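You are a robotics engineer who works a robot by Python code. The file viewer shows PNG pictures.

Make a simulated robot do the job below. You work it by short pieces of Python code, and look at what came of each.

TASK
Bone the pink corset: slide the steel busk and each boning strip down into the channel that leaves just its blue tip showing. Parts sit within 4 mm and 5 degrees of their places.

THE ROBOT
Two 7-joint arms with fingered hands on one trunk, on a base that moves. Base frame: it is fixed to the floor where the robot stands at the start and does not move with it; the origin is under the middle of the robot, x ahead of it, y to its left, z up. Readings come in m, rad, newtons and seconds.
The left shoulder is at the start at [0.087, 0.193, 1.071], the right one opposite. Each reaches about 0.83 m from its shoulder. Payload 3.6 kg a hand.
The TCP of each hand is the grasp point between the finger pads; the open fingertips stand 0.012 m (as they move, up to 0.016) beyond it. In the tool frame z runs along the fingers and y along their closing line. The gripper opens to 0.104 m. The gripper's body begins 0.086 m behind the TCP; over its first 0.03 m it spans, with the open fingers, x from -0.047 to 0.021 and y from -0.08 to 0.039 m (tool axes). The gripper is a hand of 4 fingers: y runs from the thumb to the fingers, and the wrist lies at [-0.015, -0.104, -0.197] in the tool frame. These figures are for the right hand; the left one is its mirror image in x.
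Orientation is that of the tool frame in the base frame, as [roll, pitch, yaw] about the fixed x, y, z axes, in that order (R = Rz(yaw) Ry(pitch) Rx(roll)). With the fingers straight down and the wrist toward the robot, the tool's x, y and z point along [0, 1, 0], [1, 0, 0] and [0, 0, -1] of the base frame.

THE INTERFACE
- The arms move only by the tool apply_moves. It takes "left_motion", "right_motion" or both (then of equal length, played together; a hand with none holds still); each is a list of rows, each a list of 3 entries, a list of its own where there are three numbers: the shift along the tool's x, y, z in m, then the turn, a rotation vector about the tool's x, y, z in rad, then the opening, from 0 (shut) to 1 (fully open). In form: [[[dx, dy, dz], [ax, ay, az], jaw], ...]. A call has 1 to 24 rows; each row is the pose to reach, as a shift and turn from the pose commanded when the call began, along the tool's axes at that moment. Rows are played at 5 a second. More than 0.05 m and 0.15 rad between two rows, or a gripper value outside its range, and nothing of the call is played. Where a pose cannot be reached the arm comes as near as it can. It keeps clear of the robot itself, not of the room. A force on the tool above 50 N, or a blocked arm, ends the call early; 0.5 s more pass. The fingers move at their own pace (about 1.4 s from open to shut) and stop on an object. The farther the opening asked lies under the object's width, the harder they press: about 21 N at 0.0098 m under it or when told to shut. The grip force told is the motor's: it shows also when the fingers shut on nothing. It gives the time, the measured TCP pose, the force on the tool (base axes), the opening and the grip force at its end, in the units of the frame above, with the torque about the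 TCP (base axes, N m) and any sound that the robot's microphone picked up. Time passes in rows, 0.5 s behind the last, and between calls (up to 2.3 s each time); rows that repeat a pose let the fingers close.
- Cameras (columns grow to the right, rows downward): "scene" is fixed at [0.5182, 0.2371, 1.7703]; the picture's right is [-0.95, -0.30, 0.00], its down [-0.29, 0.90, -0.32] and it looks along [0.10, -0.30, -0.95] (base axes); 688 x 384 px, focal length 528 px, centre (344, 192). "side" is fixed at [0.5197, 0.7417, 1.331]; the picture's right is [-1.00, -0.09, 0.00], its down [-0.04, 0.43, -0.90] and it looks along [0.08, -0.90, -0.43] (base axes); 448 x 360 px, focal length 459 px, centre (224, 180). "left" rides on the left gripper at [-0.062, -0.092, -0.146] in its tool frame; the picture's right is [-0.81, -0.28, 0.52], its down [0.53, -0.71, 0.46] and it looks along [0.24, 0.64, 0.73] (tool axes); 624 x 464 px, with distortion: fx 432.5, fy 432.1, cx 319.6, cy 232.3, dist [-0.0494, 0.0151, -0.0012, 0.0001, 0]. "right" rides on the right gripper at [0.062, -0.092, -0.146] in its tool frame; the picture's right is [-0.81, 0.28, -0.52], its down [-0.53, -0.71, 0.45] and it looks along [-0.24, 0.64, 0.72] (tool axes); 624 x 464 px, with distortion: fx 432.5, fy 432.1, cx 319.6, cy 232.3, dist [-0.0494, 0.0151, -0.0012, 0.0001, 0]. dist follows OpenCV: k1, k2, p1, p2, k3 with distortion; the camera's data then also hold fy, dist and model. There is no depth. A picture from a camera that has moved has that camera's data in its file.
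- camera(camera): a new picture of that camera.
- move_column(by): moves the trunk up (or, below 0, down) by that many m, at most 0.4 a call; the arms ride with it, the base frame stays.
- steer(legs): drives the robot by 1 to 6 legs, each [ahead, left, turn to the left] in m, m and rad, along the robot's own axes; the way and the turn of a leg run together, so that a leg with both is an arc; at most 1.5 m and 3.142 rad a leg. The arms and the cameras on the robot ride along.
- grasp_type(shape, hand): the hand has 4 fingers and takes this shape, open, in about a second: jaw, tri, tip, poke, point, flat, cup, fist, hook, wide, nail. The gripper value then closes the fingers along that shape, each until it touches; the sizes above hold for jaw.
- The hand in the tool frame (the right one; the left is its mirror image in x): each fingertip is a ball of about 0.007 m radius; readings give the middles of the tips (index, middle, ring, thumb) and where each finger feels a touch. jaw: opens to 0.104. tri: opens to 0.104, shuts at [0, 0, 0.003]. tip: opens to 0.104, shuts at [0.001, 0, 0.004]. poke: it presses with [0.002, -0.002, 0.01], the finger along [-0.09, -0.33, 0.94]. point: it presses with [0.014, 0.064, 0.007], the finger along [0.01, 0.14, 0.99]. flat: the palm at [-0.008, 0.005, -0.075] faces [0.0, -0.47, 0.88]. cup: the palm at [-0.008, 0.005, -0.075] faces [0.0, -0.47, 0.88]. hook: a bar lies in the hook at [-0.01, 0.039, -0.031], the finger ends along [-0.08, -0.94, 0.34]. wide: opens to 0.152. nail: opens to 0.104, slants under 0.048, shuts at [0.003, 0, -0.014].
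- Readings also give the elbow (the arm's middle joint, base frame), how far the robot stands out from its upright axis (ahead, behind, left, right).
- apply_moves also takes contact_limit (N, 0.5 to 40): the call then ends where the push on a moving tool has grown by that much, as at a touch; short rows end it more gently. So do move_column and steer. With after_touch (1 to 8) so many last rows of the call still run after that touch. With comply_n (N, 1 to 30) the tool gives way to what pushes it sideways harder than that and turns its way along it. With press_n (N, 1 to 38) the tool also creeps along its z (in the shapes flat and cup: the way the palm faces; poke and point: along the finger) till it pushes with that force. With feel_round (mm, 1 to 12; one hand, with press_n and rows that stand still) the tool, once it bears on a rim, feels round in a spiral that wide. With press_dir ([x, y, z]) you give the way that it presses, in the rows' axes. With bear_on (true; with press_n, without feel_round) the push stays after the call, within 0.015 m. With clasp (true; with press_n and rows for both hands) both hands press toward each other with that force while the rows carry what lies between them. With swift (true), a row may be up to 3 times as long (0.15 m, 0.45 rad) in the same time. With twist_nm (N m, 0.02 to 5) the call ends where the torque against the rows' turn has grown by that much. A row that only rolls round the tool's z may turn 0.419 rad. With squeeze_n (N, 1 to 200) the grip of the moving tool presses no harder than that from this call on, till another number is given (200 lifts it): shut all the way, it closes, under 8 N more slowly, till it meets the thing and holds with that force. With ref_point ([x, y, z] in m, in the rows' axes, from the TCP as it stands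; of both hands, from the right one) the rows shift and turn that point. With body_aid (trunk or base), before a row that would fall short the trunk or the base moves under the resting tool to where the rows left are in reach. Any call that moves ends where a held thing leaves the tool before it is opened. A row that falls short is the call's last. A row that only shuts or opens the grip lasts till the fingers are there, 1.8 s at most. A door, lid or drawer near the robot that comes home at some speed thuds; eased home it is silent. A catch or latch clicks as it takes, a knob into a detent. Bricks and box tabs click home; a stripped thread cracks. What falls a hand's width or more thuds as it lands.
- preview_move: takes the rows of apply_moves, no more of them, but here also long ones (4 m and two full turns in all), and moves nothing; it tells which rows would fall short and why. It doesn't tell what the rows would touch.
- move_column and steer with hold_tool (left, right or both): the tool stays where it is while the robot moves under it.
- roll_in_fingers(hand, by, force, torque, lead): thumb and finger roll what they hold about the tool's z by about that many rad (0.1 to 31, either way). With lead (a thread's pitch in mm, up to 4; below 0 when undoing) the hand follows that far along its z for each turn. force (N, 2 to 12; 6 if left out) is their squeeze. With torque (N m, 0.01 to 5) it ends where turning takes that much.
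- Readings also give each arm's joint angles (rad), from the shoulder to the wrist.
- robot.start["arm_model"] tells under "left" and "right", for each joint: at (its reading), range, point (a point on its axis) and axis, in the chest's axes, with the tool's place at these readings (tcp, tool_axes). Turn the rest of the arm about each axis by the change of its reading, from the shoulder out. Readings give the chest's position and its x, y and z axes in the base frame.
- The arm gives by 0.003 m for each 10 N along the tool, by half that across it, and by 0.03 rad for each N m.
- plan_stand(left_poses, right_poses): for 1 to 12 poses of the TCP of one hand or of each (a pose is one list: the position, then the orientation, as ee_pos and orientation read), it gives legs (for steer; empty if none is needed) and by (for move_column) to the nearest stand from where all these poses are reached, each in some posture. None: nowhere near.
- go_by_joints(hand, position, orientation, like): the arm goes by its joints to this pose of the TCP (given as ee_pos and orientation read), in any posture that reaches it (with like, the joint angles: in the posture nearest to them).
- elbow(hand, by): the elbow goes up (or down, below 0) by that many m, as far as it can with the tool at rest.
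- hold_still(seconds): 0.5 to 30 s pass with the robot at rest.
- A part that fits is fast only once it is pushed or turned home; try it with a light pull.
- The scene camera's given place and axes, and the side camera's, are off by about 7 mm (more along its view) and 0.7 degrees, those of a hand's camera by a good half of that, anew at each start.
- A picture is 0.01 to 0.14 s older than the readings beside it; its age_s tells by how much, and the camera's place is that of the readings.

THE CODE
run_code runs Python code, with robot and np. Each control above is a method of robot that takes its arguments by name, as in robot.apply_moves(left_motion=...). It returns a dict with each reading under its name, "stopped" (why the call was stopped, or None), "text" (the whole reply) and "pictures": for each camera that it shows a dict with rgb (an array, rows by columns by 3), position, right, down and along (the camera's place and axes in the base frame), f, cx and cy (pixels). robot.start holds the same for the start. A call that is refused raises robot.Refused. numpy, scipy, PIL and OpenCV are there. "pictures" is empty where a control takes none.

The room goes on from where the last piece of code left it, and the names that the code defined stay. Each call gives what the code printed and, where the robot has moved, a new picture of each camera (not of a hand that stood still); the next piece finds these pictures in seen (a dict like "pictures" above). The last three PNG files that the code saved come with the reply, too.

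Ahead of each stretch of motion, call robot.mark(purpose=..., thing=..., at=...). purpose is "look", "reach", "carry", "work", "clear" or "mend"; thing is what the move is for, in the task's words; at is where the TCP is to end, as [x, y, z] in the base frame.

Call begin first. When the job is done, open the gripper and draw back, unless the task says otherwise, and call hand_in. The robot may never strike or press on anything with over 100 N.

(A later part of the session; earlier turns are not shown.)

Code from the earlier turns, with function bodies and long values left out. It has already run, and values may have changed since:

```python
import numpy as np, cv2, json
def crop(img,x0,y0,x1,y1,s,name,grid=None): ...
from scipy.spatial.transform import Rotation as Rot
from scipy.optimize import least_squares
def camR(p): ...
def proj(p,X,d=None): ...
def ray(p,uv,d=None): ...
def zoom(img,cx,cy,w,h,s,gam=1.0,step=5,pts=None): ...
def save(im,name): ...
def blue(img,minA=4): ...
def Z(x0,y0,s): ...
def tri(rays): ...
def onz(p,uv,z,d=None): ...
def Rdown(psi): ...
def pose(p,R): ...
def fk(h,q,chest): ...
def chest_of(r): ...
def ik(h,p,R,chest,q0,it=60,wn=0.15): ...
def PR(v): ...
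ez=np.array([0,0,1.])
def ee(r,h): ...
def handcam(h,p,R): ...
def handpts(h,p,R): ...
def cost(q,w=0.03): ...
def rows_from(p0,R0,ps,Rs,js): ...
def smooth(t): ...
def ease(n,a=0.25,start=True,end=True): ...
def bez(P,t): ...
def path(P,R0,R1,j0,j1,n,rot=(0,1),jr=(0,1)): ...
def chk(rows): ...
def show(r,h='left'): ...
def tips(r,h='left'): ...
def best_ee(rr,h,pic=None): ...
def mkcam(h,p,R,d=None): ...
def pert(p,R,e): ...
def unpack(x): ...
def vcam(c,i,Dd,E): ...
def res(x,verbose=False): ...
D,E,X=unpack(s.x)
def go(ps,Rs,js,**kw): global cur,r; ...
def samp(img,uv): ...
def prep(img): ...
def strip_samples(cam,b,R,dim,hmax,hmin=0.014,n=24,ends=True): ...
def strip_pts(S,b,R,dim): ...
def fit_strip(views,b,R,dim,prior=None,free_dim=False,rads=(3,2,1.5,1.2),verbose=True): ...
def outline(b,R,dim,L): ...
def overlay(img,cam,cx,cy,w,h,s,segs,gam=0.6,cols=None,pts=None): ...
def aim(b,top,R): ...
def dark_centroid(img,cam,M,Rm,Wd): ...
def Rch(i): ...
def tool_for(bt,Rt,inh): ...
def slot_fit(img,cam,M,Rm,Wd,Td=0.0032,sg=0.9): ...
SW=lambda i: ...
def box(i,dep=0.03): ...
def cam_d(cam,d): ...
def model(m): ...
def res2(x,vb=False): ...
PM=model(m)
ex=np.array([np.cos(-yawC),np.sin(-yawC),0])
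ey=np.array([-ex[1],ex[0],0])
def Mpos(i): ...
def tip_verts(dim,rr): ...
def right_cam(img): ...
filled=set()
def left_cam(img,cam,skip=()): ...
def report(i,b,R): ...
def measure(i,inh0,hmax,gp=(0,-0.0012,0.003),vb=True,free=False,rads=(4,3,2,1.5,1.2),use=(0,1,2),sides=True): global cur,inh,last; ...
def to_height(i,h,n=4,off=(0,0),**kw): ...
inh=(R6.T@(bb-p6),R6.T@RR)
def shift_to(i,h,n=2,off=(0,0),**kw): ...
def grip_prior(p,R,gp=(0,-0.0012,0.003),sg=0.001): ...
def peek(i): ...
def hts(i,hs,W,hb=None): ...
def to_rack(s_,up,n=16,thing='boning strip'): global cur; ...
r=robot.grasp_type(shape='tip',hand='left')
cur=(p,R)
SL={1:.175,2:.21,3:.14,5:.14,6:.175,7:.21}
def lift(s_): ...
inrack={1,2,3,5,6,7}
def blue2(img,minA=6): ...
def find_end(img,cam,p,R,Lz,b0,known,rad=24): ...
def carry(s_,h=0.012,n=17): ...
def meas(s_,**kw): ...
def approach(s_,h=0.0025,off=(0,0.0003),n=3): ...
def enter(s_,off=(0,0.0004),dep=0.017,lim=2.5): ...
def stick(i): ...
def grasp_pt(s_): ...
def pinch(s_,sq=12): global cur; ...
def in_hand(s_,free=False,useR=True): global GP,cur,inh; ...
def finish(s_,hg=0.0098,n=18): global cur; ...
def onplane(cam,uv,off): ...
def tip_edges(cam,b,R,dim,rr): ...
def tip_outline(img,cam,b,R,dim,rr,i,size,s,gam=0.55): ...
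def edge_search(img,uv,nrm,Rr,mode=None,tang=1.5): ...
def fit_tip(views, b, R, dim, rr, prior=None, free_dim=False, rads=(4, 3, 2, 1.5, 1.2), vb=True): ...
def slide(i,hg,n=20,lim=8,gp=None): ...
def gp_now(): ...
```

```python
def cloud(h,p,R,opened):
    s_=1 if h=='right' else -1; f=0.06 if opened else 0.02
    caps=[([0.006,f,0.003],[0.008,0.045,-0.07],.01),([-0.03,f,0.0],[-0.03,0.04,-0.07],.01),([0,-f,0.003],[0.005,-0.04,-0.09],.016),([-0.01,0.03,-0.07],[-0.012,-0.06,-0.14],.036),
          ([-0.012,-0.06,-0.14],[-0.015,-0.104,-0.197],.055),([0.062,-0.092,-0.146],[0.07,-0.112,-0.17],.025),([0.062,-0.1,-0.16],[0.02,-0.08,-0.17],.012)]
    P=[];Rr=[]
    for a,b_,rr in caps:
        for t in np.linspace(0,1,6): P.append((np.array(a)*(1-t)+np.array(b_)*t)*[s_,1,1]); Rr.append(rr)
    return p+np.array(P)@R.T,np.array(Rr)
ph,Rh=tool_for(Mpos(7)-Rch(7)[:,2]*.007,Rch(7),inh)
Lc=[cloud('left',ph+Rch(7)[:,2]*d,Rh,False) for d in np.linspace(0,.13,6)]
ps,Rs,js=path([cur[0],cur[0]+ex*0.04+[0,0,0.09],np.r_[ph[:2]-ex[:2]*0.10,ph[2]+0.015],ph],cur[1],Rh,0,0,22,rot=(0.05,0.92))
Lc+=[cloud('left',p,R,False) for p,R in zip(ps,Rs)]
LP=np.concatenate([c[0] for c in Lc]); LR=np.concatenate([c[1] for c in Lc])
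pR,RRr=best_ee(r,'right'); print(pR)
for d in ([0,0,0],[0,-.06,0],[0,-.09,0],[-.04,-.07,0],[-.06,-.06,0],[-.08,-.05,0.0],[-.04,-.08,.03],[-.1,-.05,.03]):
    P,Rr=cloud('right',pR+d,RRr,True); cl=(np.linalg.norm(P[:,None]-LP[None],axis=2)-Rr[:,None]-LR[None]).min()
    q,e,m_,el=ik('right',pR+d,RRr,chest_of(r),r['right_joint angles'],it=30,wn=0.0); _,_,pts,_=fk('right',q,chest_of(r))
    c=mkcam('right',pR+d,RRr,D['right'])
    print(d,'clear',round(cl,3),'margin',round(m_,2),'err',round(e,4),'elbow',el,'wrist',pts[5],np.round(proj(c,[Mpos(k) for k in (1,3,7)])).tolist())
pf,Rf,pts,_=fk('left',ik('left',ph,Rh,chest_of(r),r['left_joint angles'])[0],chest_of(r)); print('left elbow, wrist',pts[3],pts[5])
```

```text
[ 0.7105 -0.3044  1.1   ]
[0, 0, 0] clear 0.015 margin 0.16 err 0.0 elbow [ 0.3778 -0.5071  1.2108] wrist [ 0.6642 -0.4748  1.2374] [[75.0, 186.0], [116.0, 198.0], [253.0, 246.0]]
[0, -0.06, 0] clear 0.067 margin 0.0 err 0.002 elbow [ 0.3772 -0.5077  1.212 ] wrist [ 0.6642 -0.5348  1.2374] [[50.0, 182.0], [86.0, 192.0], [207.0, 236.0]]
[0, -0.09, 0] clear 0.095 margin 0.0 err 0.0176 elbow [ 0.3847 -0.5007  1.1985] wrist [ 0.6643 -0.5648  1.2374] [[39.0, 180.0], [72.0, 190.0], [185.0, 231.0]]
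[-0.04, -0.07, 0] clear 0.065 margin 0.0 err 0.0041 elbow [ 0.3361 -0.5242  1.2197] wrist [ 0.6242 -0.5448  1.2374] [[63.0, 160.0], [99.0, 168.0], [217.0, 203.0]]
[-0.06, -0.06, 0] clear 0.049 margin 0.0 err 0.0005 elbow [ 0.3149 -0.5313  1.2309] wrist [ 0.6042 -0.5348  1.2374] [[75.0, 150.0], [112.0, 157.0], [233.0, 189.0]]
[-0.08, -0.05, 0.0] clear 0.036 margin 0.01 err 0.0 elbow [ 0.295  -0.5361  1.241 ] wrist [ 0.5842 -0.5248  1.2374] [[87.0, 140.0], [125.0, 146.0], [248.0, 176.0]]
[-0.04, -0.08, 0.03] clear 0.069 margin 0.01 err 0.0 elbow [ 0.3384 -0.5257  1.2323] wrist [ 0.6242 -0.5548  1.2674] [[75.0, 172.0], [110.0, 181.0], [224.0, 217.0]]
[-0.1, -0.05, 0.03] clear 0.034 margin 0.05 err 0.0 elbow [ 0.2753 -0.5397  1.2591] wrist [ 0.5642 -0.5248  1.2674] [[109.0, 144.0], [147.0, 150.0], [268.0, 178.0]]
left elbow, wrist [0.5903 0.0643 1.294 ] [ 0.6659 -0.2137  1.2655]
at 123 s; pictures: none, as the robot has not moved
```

```python
imRef0=robot.camera(camera='right')['pictures']['right']['rgb']; camRef0=right_cam(imRef0)
pRn=pR+[0,-0.06,0.02]; RRn=RRr@Rot.from_rotvec([0,0,0.06]).as_matrix()
n=23
ps,Rs,js=path([cur[0],cur[0]+ex*0.04+[0,0,0.09],np.r_[ph[:2]-ex[:2]*0.10,ph[2]+0.015],ph],cur[1],Rh,0,0,n,rot=(0.03,0.94))
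e=np.array([p+R@inh[0] for p,R in zip(ps,Rs)])-Mpos(7); print(np.round(np.c_[e@ex,e@ey,e[:,2]]*1000)[-9:].tolist())
mL=rows_from(*cur,ps,Rs,js)
a,b_,c_=path([pR,pRn],RRr,RRn,1,1,10); mR=rows_from(pR,RRr,a+[a[-1]]*(n-10),b_+[b_[-1]]*(n-10),[1]*n)
print(chk(mL),chk(mR)); t=robot.preview_move(left_motion=mL,right_motion=mR)['text']; print(t)
print(np.round(proj(mkcam('right',pRn,RRn,D['right']),[Mpos(k) for k in (1,3,7)])))
if 'every row is in reach' in t and chk(mL)[1]<0.15:
    robot.mark(purpose='carry',thing='boning strip',at=ph.tolist())
    r=robot.apply_moves(left_motion=mL,right_motion=mR); cur=(ph,Rh); show(r); show(r,'right')
```

```text
right cam shift px [-0.24 -0.05] cc 0.997
[[-84.0, 24.0, -1.0], [-68.0, 16.0, 4.0], [-52.0, 9.0, 7.0], [-37.0, 4.0, 9.0], [-24.0, 1.0, 9.0], [-14.0, -1.0, 8.0], [-6.0, -1.0, 8.0], [-2.0, -1.0, 7.0], [0.0, -1.0, 7.0]]
(np.float64(0.02), np.float64(0.123)) (np.float64(0.0083), np.float64(0.008))
every row is in reach
left fingertips at the last pose, as now bent (base frame): [[0.802, -0.169, 1.087], [0.783, -0.17, 1.148], [0.777, -0.156, 1.158], [0.79, -0.168, 1.088]]
right fingertips at the last pose, as now bent (base frame): [[0.765, -0.35, 1.107], [0.764, -0.361, 1.094], [0.764, -0.375, 1.084], [0.653, -0.371, 1.134]]
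[[ 45. 192.]
 [ 83. 202.]
 [208. 243.]]
t 128.0 stopped None
   left_ee_pos [0.7969, -0.1646, 1.0916]
   left_orientation [2.95, -0.153, 1.837]
   left_wrist_force [0.2, 0.7, -0.2]
   left_moment [-0.01, -0.01, 0.03]
   left_width 0.0001
   left_grip_force 12.0
   left_shape tip
   left_fingertips [[-0.0018, 0.0039, 0.0039], [0.0096, -0.0025, -0.0583], [0.0253, -0.0039, -0.0663], [-0.0011, -0.0063, 0.0029]]
   left_touch [[-0.0023, 0.0, 0.0029], None, None, [-0.0008, -0.0023, 0.003]]
   left_joint angles [1.864, -0.103, -1.648, 1.211, 0.796, -1.71, 1.576]
   left_elbow [0.5893, 0.0646, 1.2849]
t 128.0 stopped None
   left_touch [[-0.0023, 0.0, 0.0029], None, None, [-0.0008, -0.0023, 0.003]]
   right_ee_pos [0.7097, -0.3633, 1.119]
   right_orientation [-2.755, -0.811, 1.431]
   right_wrist_force [-0.3, -0.6, 0.1]
   right_moment [0.02, -0.02, 0.02]
   right_width 0.1038
   right_grip_force 0.0
   right_shape jaw
   right_fingertips [[0.0054, 0.0585, 0.0029], [-0.0112, 0.0588, 0.0038], [-0.0282, 0.0588, 0.0007], [-0.0003, -0.0592, 0.0024]]
   right_joint angles [1.389, 1.105, -0.941, 1.314, -1.082, 1.311, -2.904]
   right_elbow [0.3783, -0.5083, 1.2224]
at 128 s; pictures: scene, right, left, side
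```

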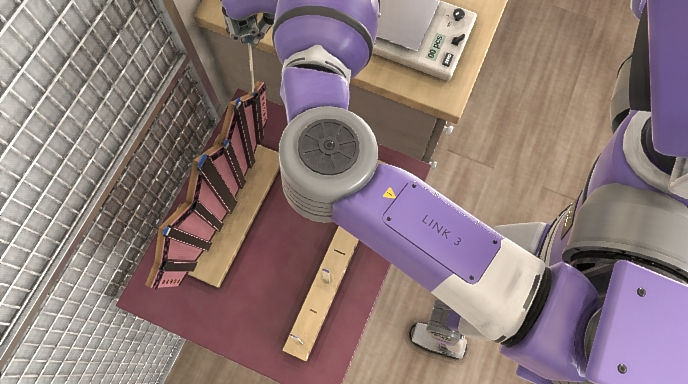

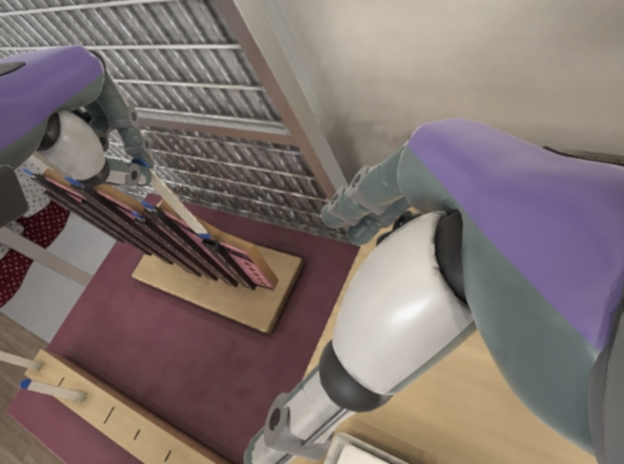

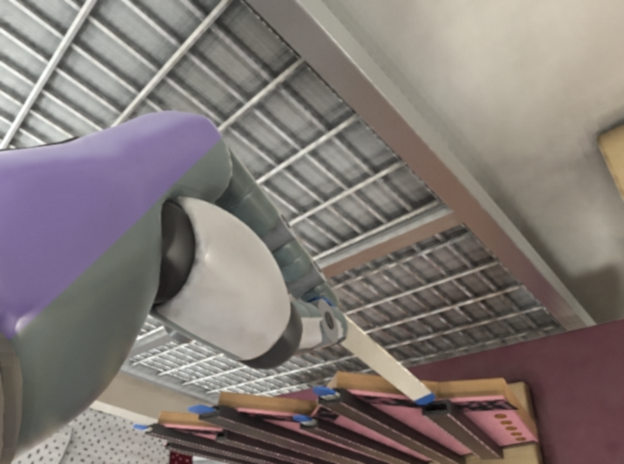

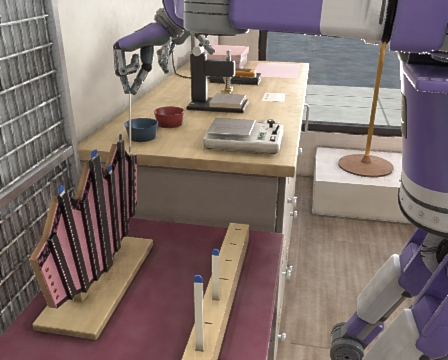

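```python
def rays_px(cam,uv):
    K=np.array([[cam['f'],0,cam['cx']],[0,cam.get('fy',cam['f']),cam['cy']],[0,0,1]])
    n=cv2.undistortPoints(uv.reshape(-1,1,2).astype(float),K,np.array(cam.get('dist',np.zeros(5)),float))[:,0]
    return np.c_[n,np.ones(len(n))]@camR(cam).T
def reregister(img,cam,ref,camref,feats,half=6,vb=True):
    for it,rad in enumerate((4,1.5)):
        ob=[]
        for nm,P,nrm in feats:
            u=proj(cam,P)[0]; g=np.stack(np.meshgrid(np.arange(-half,half+1),np.arange(-half,half+1)),-1).reshape(-1,2)+u
            v=rays_px(cam,g); t=((P-cam['position'])@nrm)/(v@nrm); T=samp(prep(ref),proj(camref,cam['position']+v*t[:,None])); T=(T-T.mean(0)).ravel(); T/=np.linalg.norm(T)
            c=np.zeros(2)
            for rd,st in ((rad,.5),(.5,.1)):
                d=np.stack(np.meshgrid(*[np.arange(-rd,rd+1e-6,st)]*2),-1).reshape(-1,2)+c
                S=samp(prep(img),g[None]+d[:,None]); S=(S-S.mean(1,keepdims=True)).reshape(len(d),-1); sc_=S@T/np.linalg.norm(S,axis=1); c=d[sc_.argmax()]
            if sc_.max()>0.88: ob.append((nm,P,u+c,sc_.max()))
        Pp=np.array([o[1] for o in ob]); uv=np.array([o[2] for o in ob])
        s=least_squares(lambda d:np.r_[(proj(cam_d(cam,d),Pp)-uv).ravel()/0.25,d/([.001]*3+[.002]*3)],np.zeros(6),x_scale=1e-3,loss='soft_l1'); cam=cam_d(cam,s.x)
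        if vb: print(np.round(s.x*1000,1),{o[0]:np.round(e,1).tolist() for o,e in zip(ob,proj(cam,Pp)-uv)})
    return cam
feats=[(n,PM[n],ex) for n in ('gR0','gR2','gR4','E7r','E6r','E5r','E4r')]+[('sFL',X['sFL'],ez),('sFR',X['sFR'],ez)]+[('t%d'%k,Mpos(k)-Rch(k)[:,2]*.004,ex) for k in (2,4,5,6)]
feats+=[('c%d'%k,Mpos(k)+Rch(k)@[-.007,-.0035,d],ex) for k,d in ((7,.03),(7,.08),(6,.06))]
pic=robot.camera(camera='right')['pictures']['right']; pq,Rq=best_ee(r,'right',pic)
camRt=reregister(pic['rgb'],mkcam('right',pq,Rq,D['right']),imRef0,camRef0,feats); refR=pic['rgb'].copy()
def right_cam(img):
    g=lambda a:cv2.GaussianBlur(cv2.cvtColor(a,cv2.COLOR_RGB2GRAY).astype(np.float32),(0,0),0.8)
    mask=np.zeros(img.shape[:2],np.uint8); cv2.fillPoly(mask,[np.array([[55,198],[140,235],[235,262],[310,250],[275,340],[122,282]])],255)
    cc,Wm=cv2.findTransformECC(g(refR),g(img),np.eye(2,3,dtype=np.float32),cv2.MOTION_EUCLIDEAN,(3,100,1e-7),mask,1)
    Pm=np.array([PM[n] for n in PM if n[0] in 'ME']); uv=proj(camRt,Pm); uv2=uv@Wm[:,:2].T+Wm[:,2]
    s=least_squares(lambda d:np.r_[(proj(cam_d(camRt,d),Pm)-uv2).ravel()/0.1,d/([.001]*3+[.002]*3)],np.zeros(6),x_scale=1e-3)
    print('   right cam shift px',np.round((uv2-uv).mean(0),2),'cc',round(cc,3))
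    return cam_d(camRt,s.x)
GP=gp_now(); meas(5)
```

```text
[ 0.4  0.2 -0.9  0.  -1.8  1. ] {'gR0': [0.3, -0.1], 'gR2': [0.2, -0.1], 'gR4': [0.5, 0.1], 'E7r': [-0.1, 0.3], 'E6r': [-0.3, -0.1], 'E5r': [-0.1, -0.0], 'E4r': [0.2, 0.0], 'sFL': [0.0, 0.1], 'sFR': [-0.2, -0.3], 't2': [-0.0, -0.2], 'c6': [-0.3, 0.5]}
[ 0.2  0.  -0.   0.  -0.3  0.3] {'gR0': [0.2, -0.1], 'gR2': [0.2, -0.1], 'gR4': [0.5, 0.1], 'E7r': [-0.1, 0.3], 'E6r': [-0.4, -0.1], 'E5r': [-0.1, 0.0], 'E4r': [0.2, 0.0], 'sFL': [0.1, 0.1], 'sFR': [-0.3, -0.3], 't2': [0.0, -0.1], 'c6': [-0.3, 0.5]}
  blob [425.5 399.6] score 83 expected [428.4 400.4]
   left cam: slots [] stitch n 52 med 0.14
   right cam shift px [-0.01 -0.  ] cc 1.0
   fixed views minus hand view (mm): across -1.81 along 0.47
   fit rms px [0.28, 0.36, 0.22, 0.1] weights [36.3, 21.2, 6.8, 16.0] left shift mm 0.25
  END vs slot 7: width 1.38 thick 0.98 height 8.50 mm; angles [ -0.39   0.59 -17.28]
  END vs slot 7: width 1.10 thick 0.74 height 9.16 mm; angles [ -0.29   0.46 -17.11]
  END vs slot 7: width 1.64 thick 1.66 height 7.84 mm; angles [ -0.64   0.75 -17.09]
  in hand [  3.1 -15.5 129.2] [6.64 1.71 3.45] [0.0122 0.002  0.0115]
at 128 s; pictures: m.png
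```

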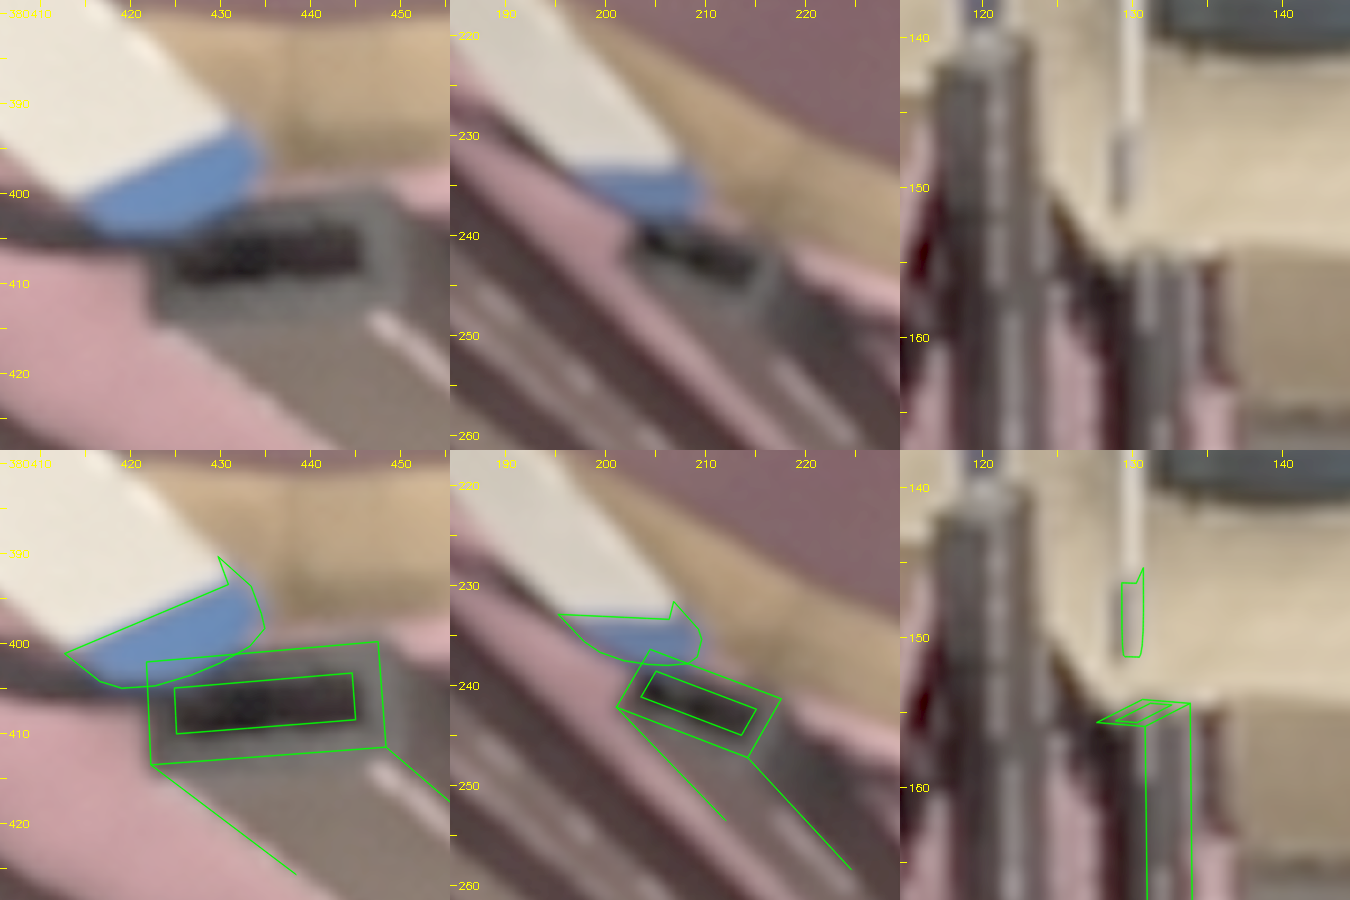

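```python
approach(5,h=0.0025,off=(0,-0.0003),n=5); print(r['left_fingertips'],r['left_touch']); GP=gp_now(); measure(7,inh,SL[5]-0.05,gp=GP)
```

```text
aim [ 0.7963 -0.166   1.0852] got [ 0.795  -0.1657  1.0859] d(mm) [-1.3  0.3  0.7] dR(deg) [-0.35 -0.17  0.16]
  force [0.4, 0.5, 0.2]
[[-0.0018, 0.0039, 0.0039], [0.0096, -0.0025, -0.0583], [0.0253, -0.0039, -0.0663], [-0.0011, -0.0063, 0.0029]] [[-0.0013, 0.0006, 0.0025], None, None, [-0.0005, -0.0009, 0.0035]]
   left cam: slots [] stitch n 30 med 0.08
   right cam shift px [-0.16 -0.  ] cc 0.998
   fixed views minus hand view (mm): across -1.33 along 0.10
   fit rms px [0.23, 0.25, 0.32, 0.08] weights [36.6, 20.1, 9.8, 16.0] left shift mm 0.18
  END vs slot 7: width 0.07 thick -0.24 height 1.70 mm; angles [-0.56  0.47 -0.53]
  END vs slot 7: width -0.04 thick -0.41 height 2.03 mm; angles [-0.49  0.41 -0.51]
  END vs slot 7: width 0.14 thick 0.16 height 1.43 mm; angles [-0.72  0.54 -0.55]
  in hand [  3.4 -14.7 130.6] [6.49 1.87 3.1 ] [0.0122 0.002  0.0115]
at 129 s; pictures: scene, left, side, m.png
```

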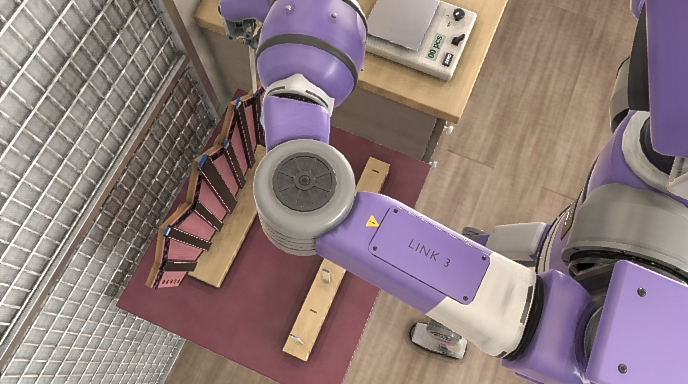

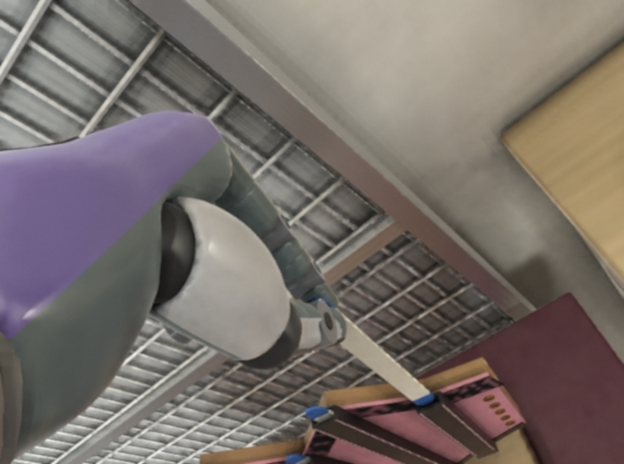

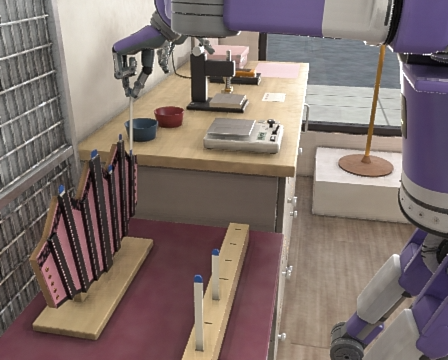

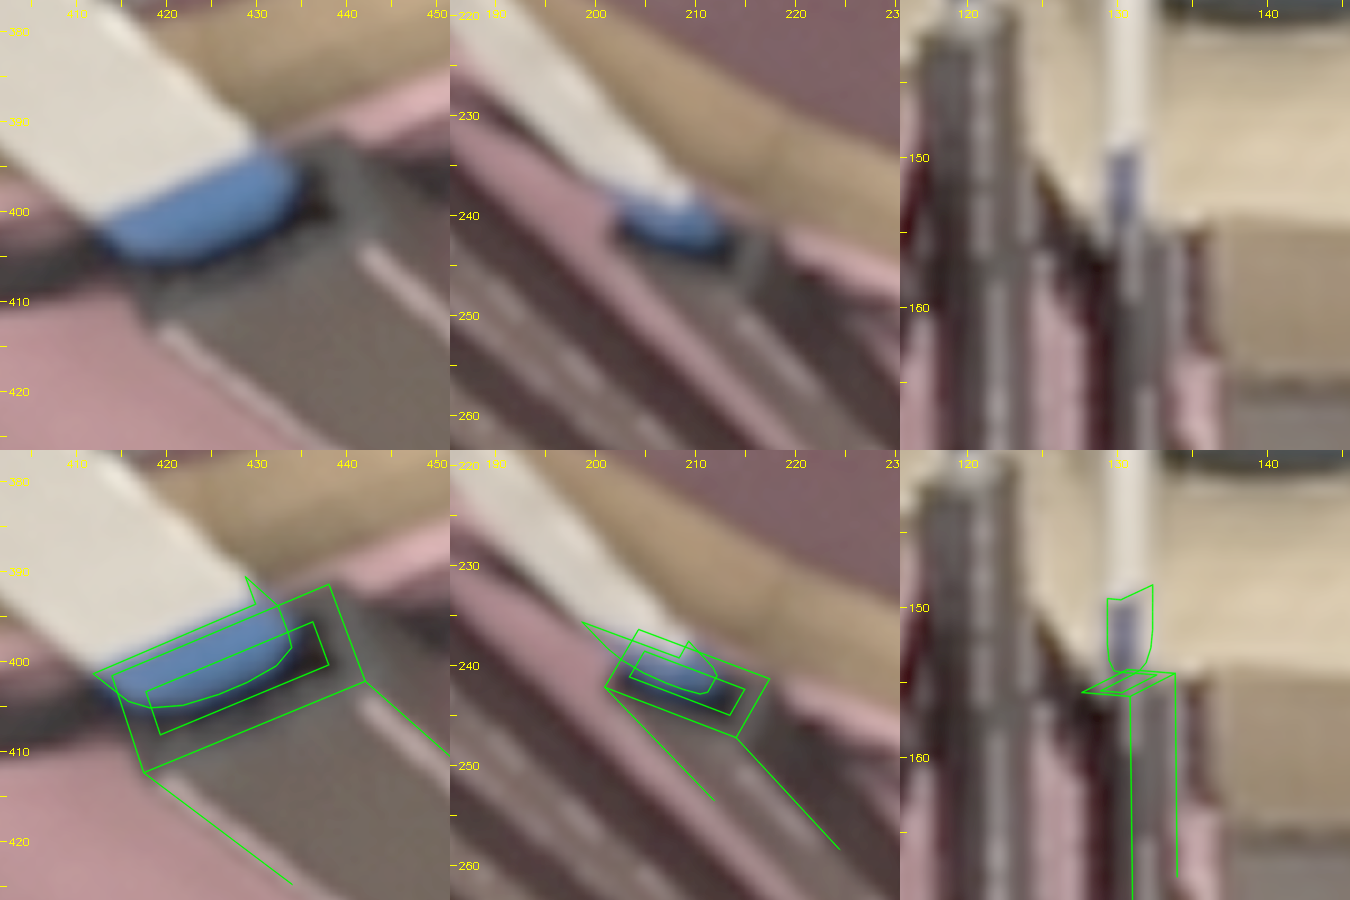

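```python
enter(5,off=(0,-0.0002))
```

```text
aim [ 0.7955 -0.162   1.0674] got [ 0.7961 -0.1627  1.0674] d(mm) [ 0.5 -0.6 -0. ] dR(deg) [0.04 0.02 0.05]
  stopped None force [-0.5, -0.1, 1.2] [[-0.0015, -0.0001, 0.0032], None, None, [0.0, -0.0017, 0.0034]]
at 131 s; pictures: scene, left, side, m.png
```

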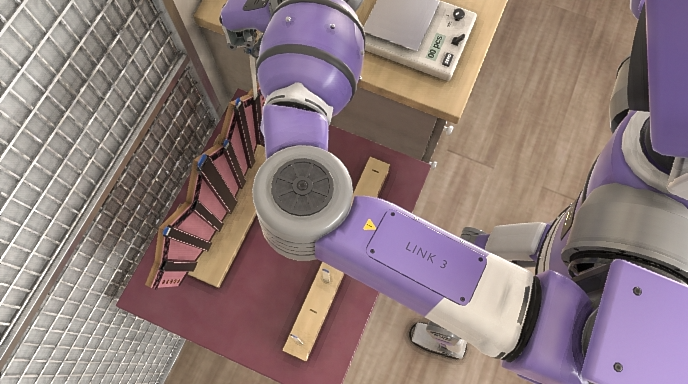

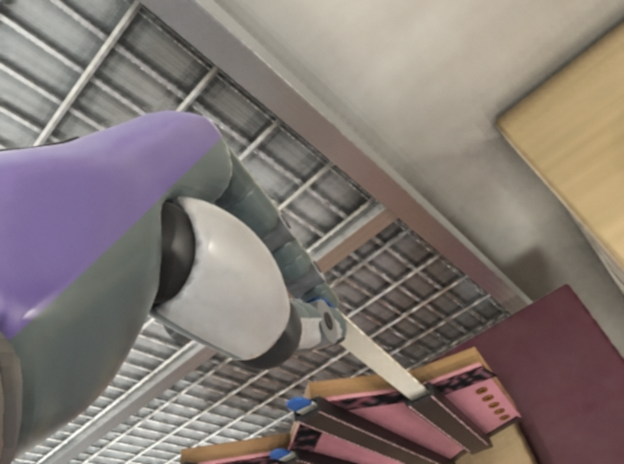

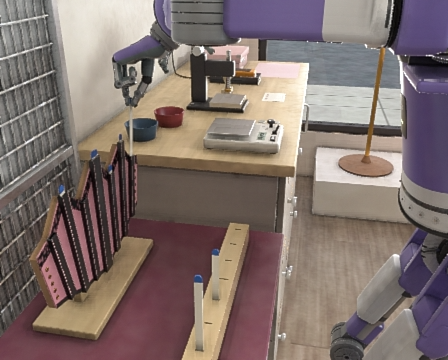

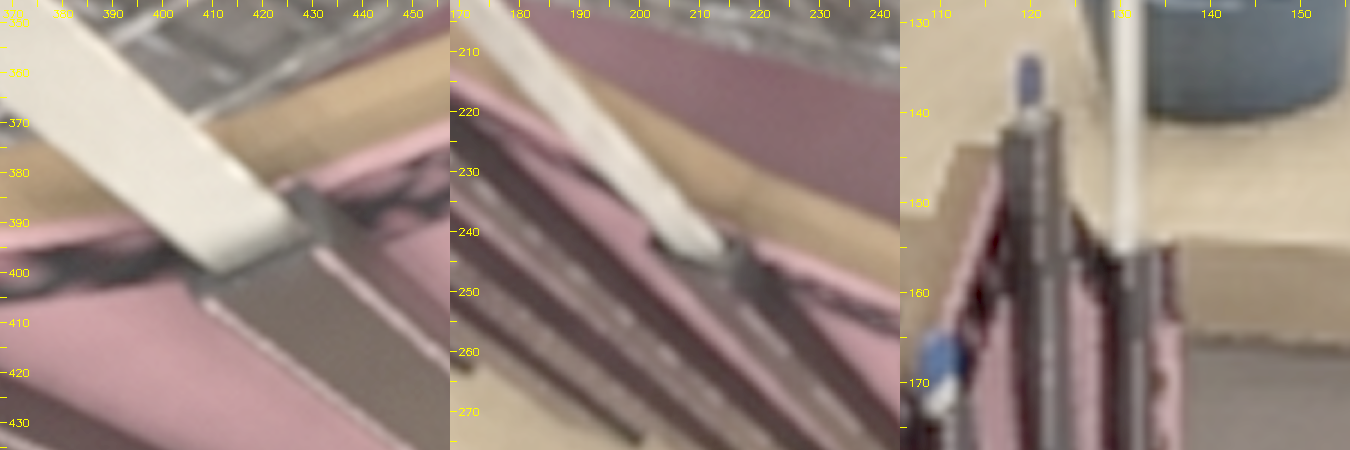

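```python
finish(5,hg=0.0105)
if r['stopped'] is None: stick(7)
```

```text
axis at grip [-1.2 -0.3  3. ] GP [-0.0009 -0.0007  0.003 ]
  grip point off axis [  -1.5   -0.8 -111. ]
aim [ 0.799  -0.142   0.9684] got [ 0.7984 -0.1422  0.9683] d(mm) [-0.6 -0.2 -0.1] dR(deg) [ 0.03 -0.04  0.06]
  stopped None force [-0.4, -0.3, 0.9] [[-0.0019, -0.0001, 0.0037], None, None, [-0.0011, -0.0023, 0.0028]]
aim [ 0.799  -0.142   0.9684] got [ 0.7981 -0.1424  0.9675] d(mm) [-0.9 -0.4 -0.9] dR(deg) [-0.03  0.02  0.02]
  width 0.0282 []
   right cam shift px [ 0.17 -0.27] cc 0.728
   fit rms px [0.4, 0.11] weights [18.9, 12.1] left shift mm 0.0
  channel 7 top stands out [-0.1 -0.4 14.9]
at 137 s; pictures: scene, left, side, m.png
```

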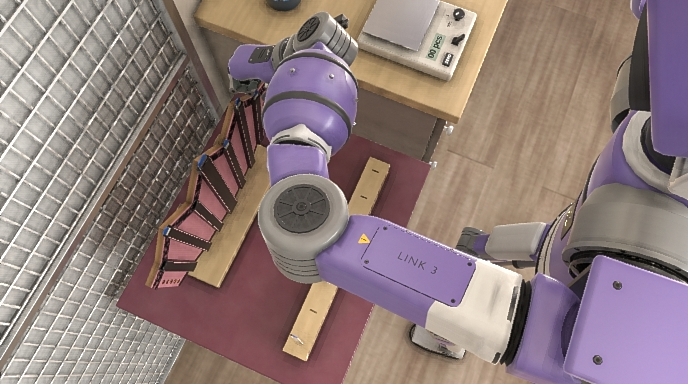

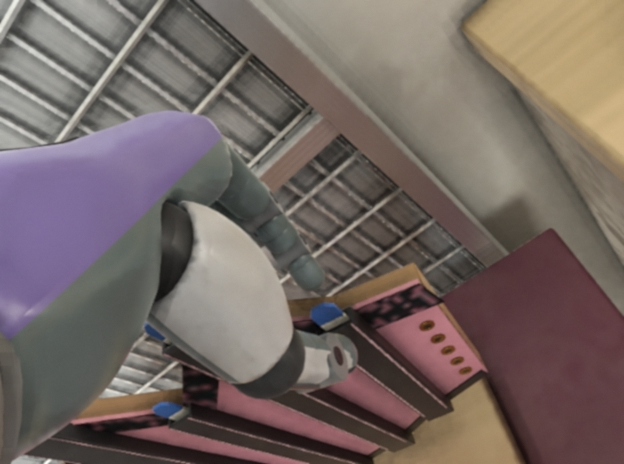

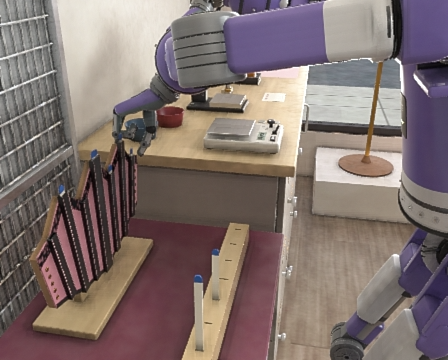

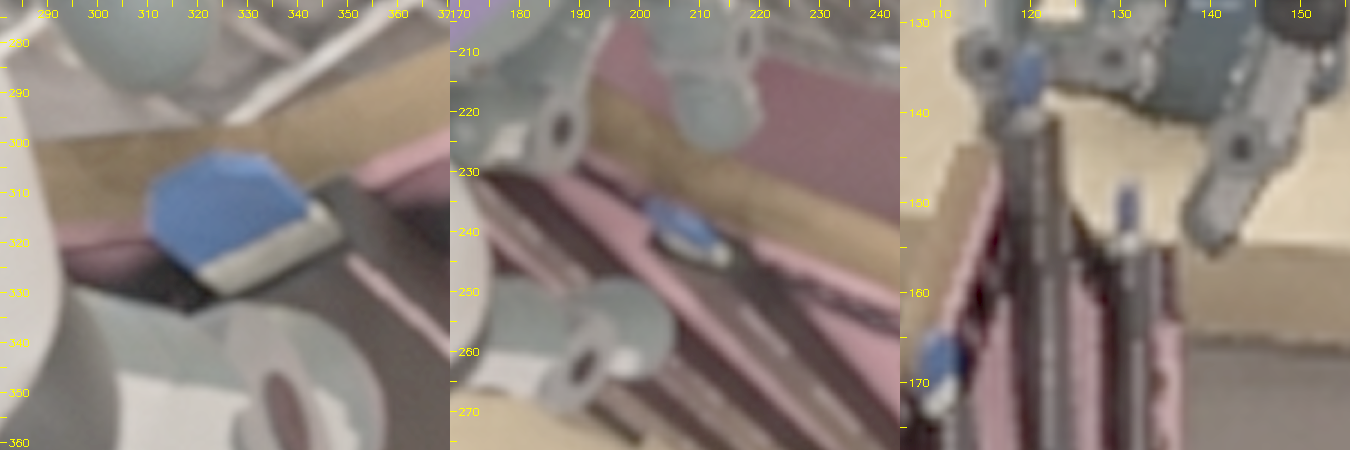

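```python
filled.add(7)
to_rack(3,-Rch(7)[:,2],n=20); pinch(3)
```

```text
(np.float64(0.0272), np.float64(0.098))
every row is in reach
aim [0.5923 0.1011 0.9195] got [0.5915 0.1016 0.9208] d(mm) [-0.8  0.5  1.3] dR(deg) [0.02 0.22 0.13]
t 142.0 stopped None
   left_ee_pos [0.5913, 0.1015, 0.9207]
   left_orientation [3.141, 0.003, -0.096]
   left_wrist_force [0.2, -0.3, 0.1]
   left_moment [-0.01, -0.01, -0.03]
   left_width 0.0322
   left_grip_force 0.0
   left_shape tip
   left_fingertips [[0.0, 0.0221, 0.0041], [0.009, -0.0039, -0.0467], [0.025, -0.0067, -0.0556], [-0.0003, -0.0226, 0.0033]]
   left_joint angles [1.703, 1.162, -1.948, 2.04, 1.854, -0.688, -0.981]
   left_elbow [0.4638, 0.4135, 1.2411]
tip seen off by (mm, across rack / along rack) [-0.7 -0.9]
aim [0.5922 0.1012 0.8845] got [0.5938 0.1007 0.8847] d(mm) [ 1.7 -0.6  0.2] dR(deg) [ 0.22 -0.15  0.13]
t 144.5 stopped None
   left_ee_pos [0.5937, 0.1, 0.8848]
   left_orientation [-3.138, -0.002, -0.097]
   left_wrist_force [0.1, 0.4, 0.4]
   left_moment [0.01, 0.06, 0.01]
   left_width 0.0002
   left_grip_force 12.4
   left_shape tip
   left_fingertips [[-0.002, 0.0041, 0.0042], [0.0082, -0.0037, -0.0473], [0.025, -0.0067, -0.0556], [0.0002, -0.0087, 0.0023]]
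   left_touch [[-0.001, 0.0007, 0.0034], None, None, [-0.0011, -0.0021, 0.003]]
   left_joint angles [1.613, 1.114, -1.953, 1.967, 1.834, -0.62, -1.03]
   left_elbow [0.4744, 0.4079, 1.2245]
at 144 s; pictures: scene, left, side, a.png
```

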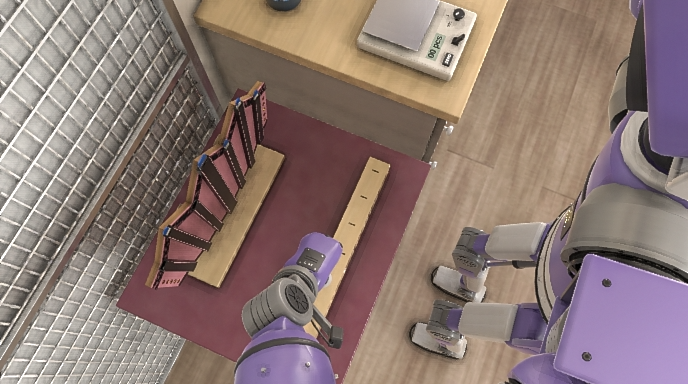

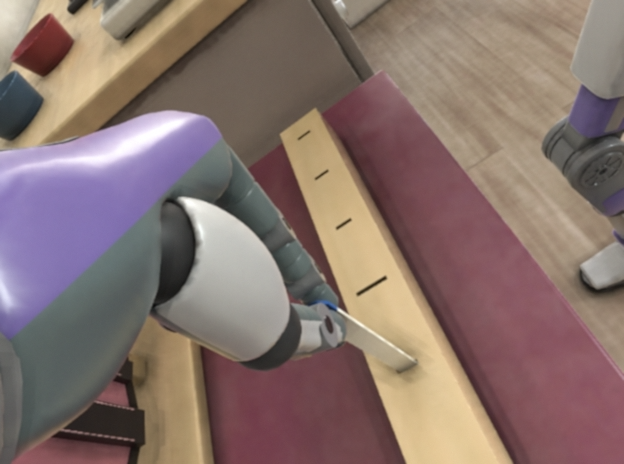

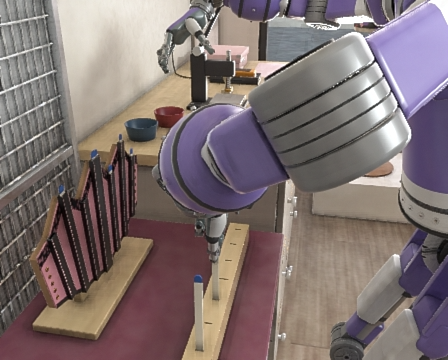

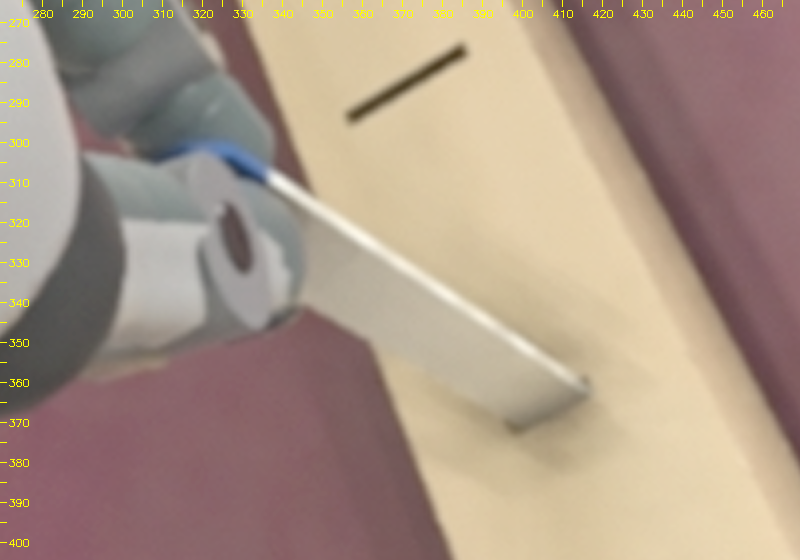

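```python
lift(3); in_hand(3); inrack.discard(3)
```

```text
aim [0.5922 0.1012 0.9445] got [0.594  0.1007 0.9454] d(mm) [ 1.9 -0.5  0.9] dR(deg) [ 0.17 -0.18  0.13]
t 146.1 stopped None
   left_ee_pos [0.5932, 0.1002, 0.9453]
   left_orientation [-3.138, -0.002, -0.097]
   left_wrist_force [-0.1, 0.8, 0.0]
   left_moment [0.02, 0.0, -0.01]
   left_width 0.0002
   left_grip_force 11.9
   left_shape tip
   left_fingertips [[-0.003, 0.0033, 0.0039], [0.0081, -0.0032, -0.0586], [0.0252, -0.0041, -0.0664], [0.0, -0.007, 0.0017]]
   left_touch [[-0.0022, 0.0005, 0.0043], None, None, [-0.001, -0.0015, 0.0031]]
   left_joint angles [1.744, 1.183, -1.923, 2.075, 1.855, -0.733, -0.941]
   left_elbow [0.4603, 0.4205, 1.2524]
  blob [434.7 389.3] score 24 expected [425.6 386.6]
   right cam shift px [ 0.07 -0.07] cc 0.996
   fit rms px [0.25, 0.08] weights [37.2, 14.9] left shift mm 0.0
  in hand [ -3.6 -11.9 130.7] [ 4.74 -1.37 11.45] [0.0122 0.002  0.0115] GP [-0.0012 -0.0012  0.003 ]
at 146 s; pictures: scene, left, side, m.png
```

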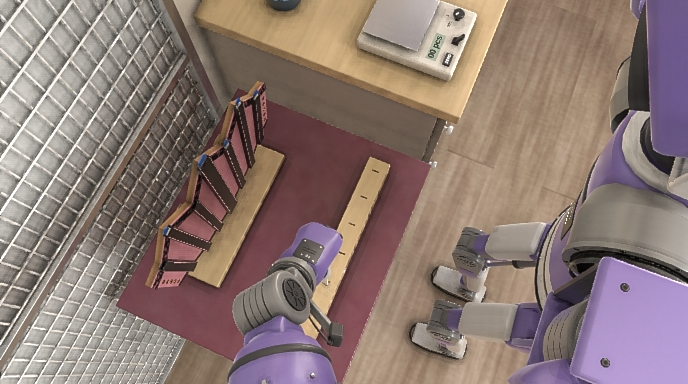

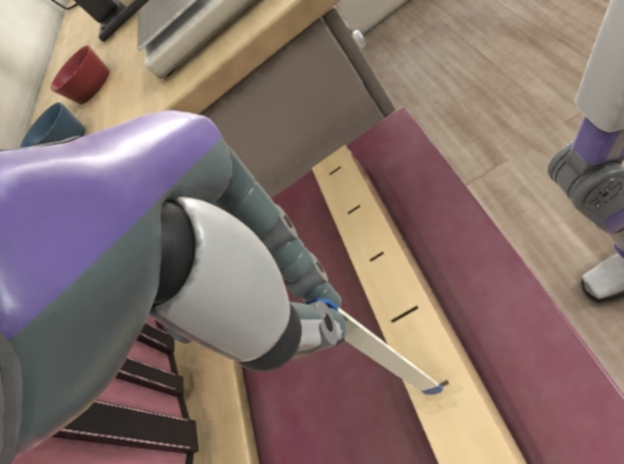

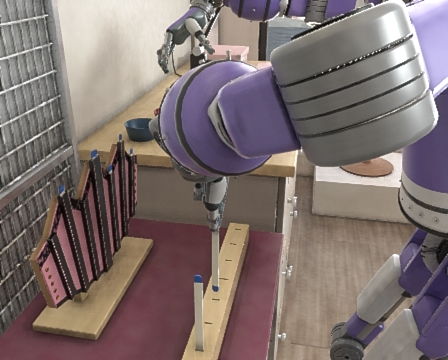

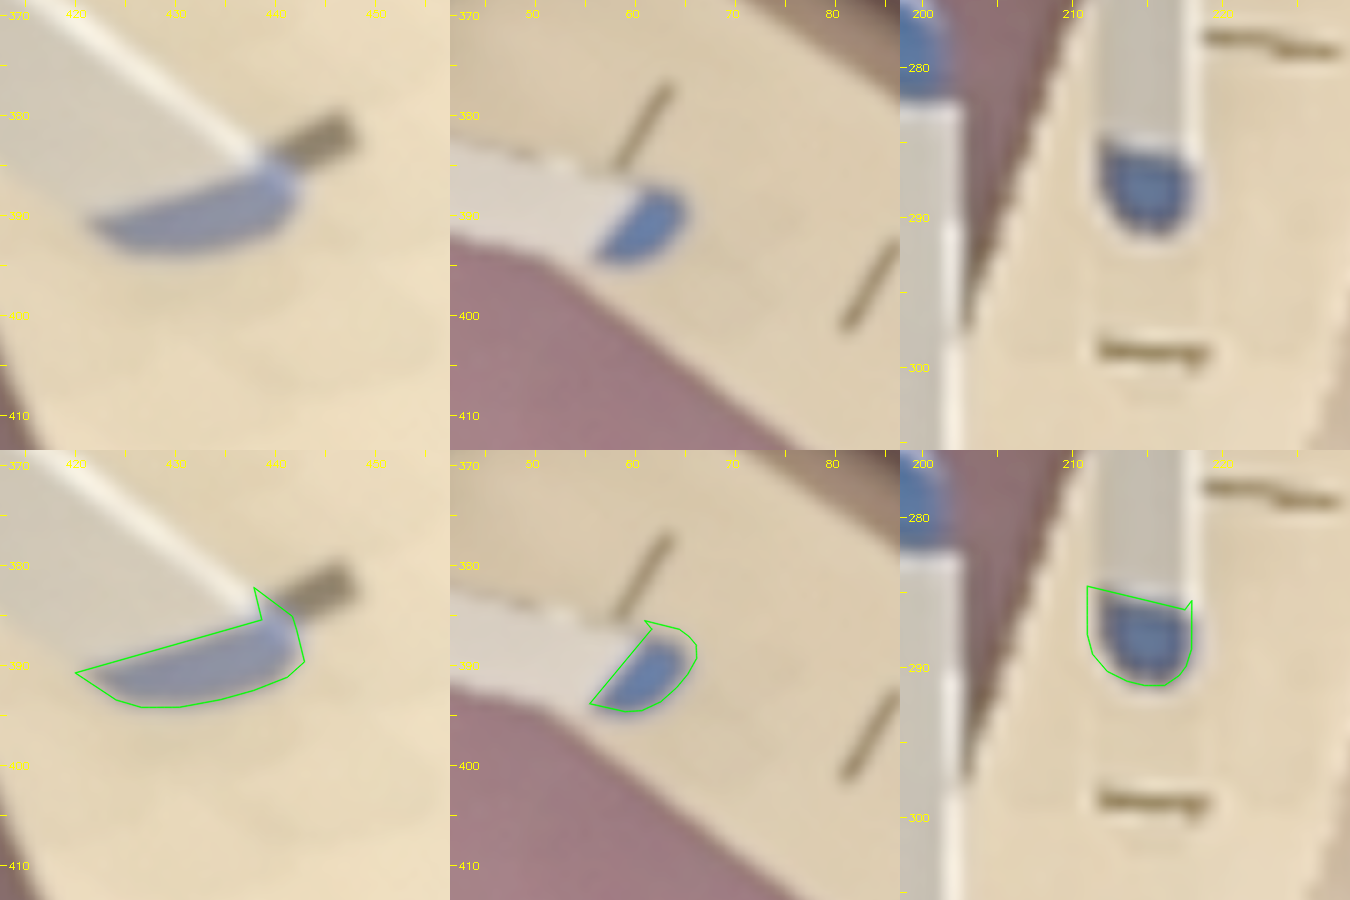

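```python
def assume_twist(deg):
    global inh
    tw=Rot.from_matrix(inh[1]).as_rotvec()[2]; inh=(inh[0],inh[1]@Rot.from_rotvec([0,0,np.radians(deg)-tw]).as_matrix())
assume_twist(8); carry(3,h=0.007,n=21); GP=gp_now(); meas(3)
```

```text
end path (ahead of slot, side, height mm) [[-67.0, -9.0, 5.0], [-47.0, -4.0, 8.0], [-29.0, -2.0, 9.0], [-16.0, 0.0, 9.0], [-7.0, 1.0, 8.0], [-2.0, 1.0, 7.0], [-0.0, 1.0, 7.0]]
(np.float64(0.0221), np.float64(0.126))
every row is in reach
aim [0.8343 0.2096 1.0904] got [0.8339 0.2083 1.088 ] d(mm) [-0.5 -1.2 -2.4] dR(deg) [ 0.04  0.11 -0.35]
t 150.6 stopped None
   left_ee_pos [0.834, 0.2086, 1.0872]
   left_orientation [3.086, 0.174, 1.61]
   left_wrist_force [-0.3, -1.1, 0.8]
   left_moment [0.01, 0.0, -0.03]
   left_width 0.0002
   left_grip_force 12.2
   left_shape tip
   left_fingertips [[-0.004, 0.0045, 0.0037], [0.0082, -0.0024, -0.0589], [0.0252, -0.0041, -0.0664], [-0.0016, -0.0074, 0.0018]]
   left_touch [[-0.0045, -0.0002, 0.003], None, None, [-0.0034, -0.0018, 0.0032]]
   left_joint angles [2.03, 1.129, -1.817, 1.721, 1.203, -0.88, 0.956]
   left_elbow [0.4754, 0.4103, 1.3005]
  blob [440.7 407. ] score 107 expected [433.3 389.9]
   left cam: slots [] stitch n 67 med 0.44
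   right cam shift px [-0.1  -0.03] cc 0.996
   fixed views minus hand view (mm): across -1.35 along 0.06
   fit rms px [0.28, 0.31, 0.3, 0.08] weights [40.1, 14.1, 17.0, 16.0] left shift mm 0.22
  END vs slot 1: width -3.33 thick -13.94 height 6.26 mm; angles [ 6.2  -0.44  1.41]
  END vs slot 1: width -3.39 thick -13.98 height 6.50 mm; angles [ 6.24 -0.48  1.73]
  END vs slot 1: width -3.28 thick -13.85 height 6.11 mm; angles [ 6.16 -0.44  2.08]
  in hand [ -4.2 -25.  128. ] [10.84 -1.31  9.14] [0.0122 0.002  0.0115]
at 151 s; pictures: scene, left, side, m.png
```

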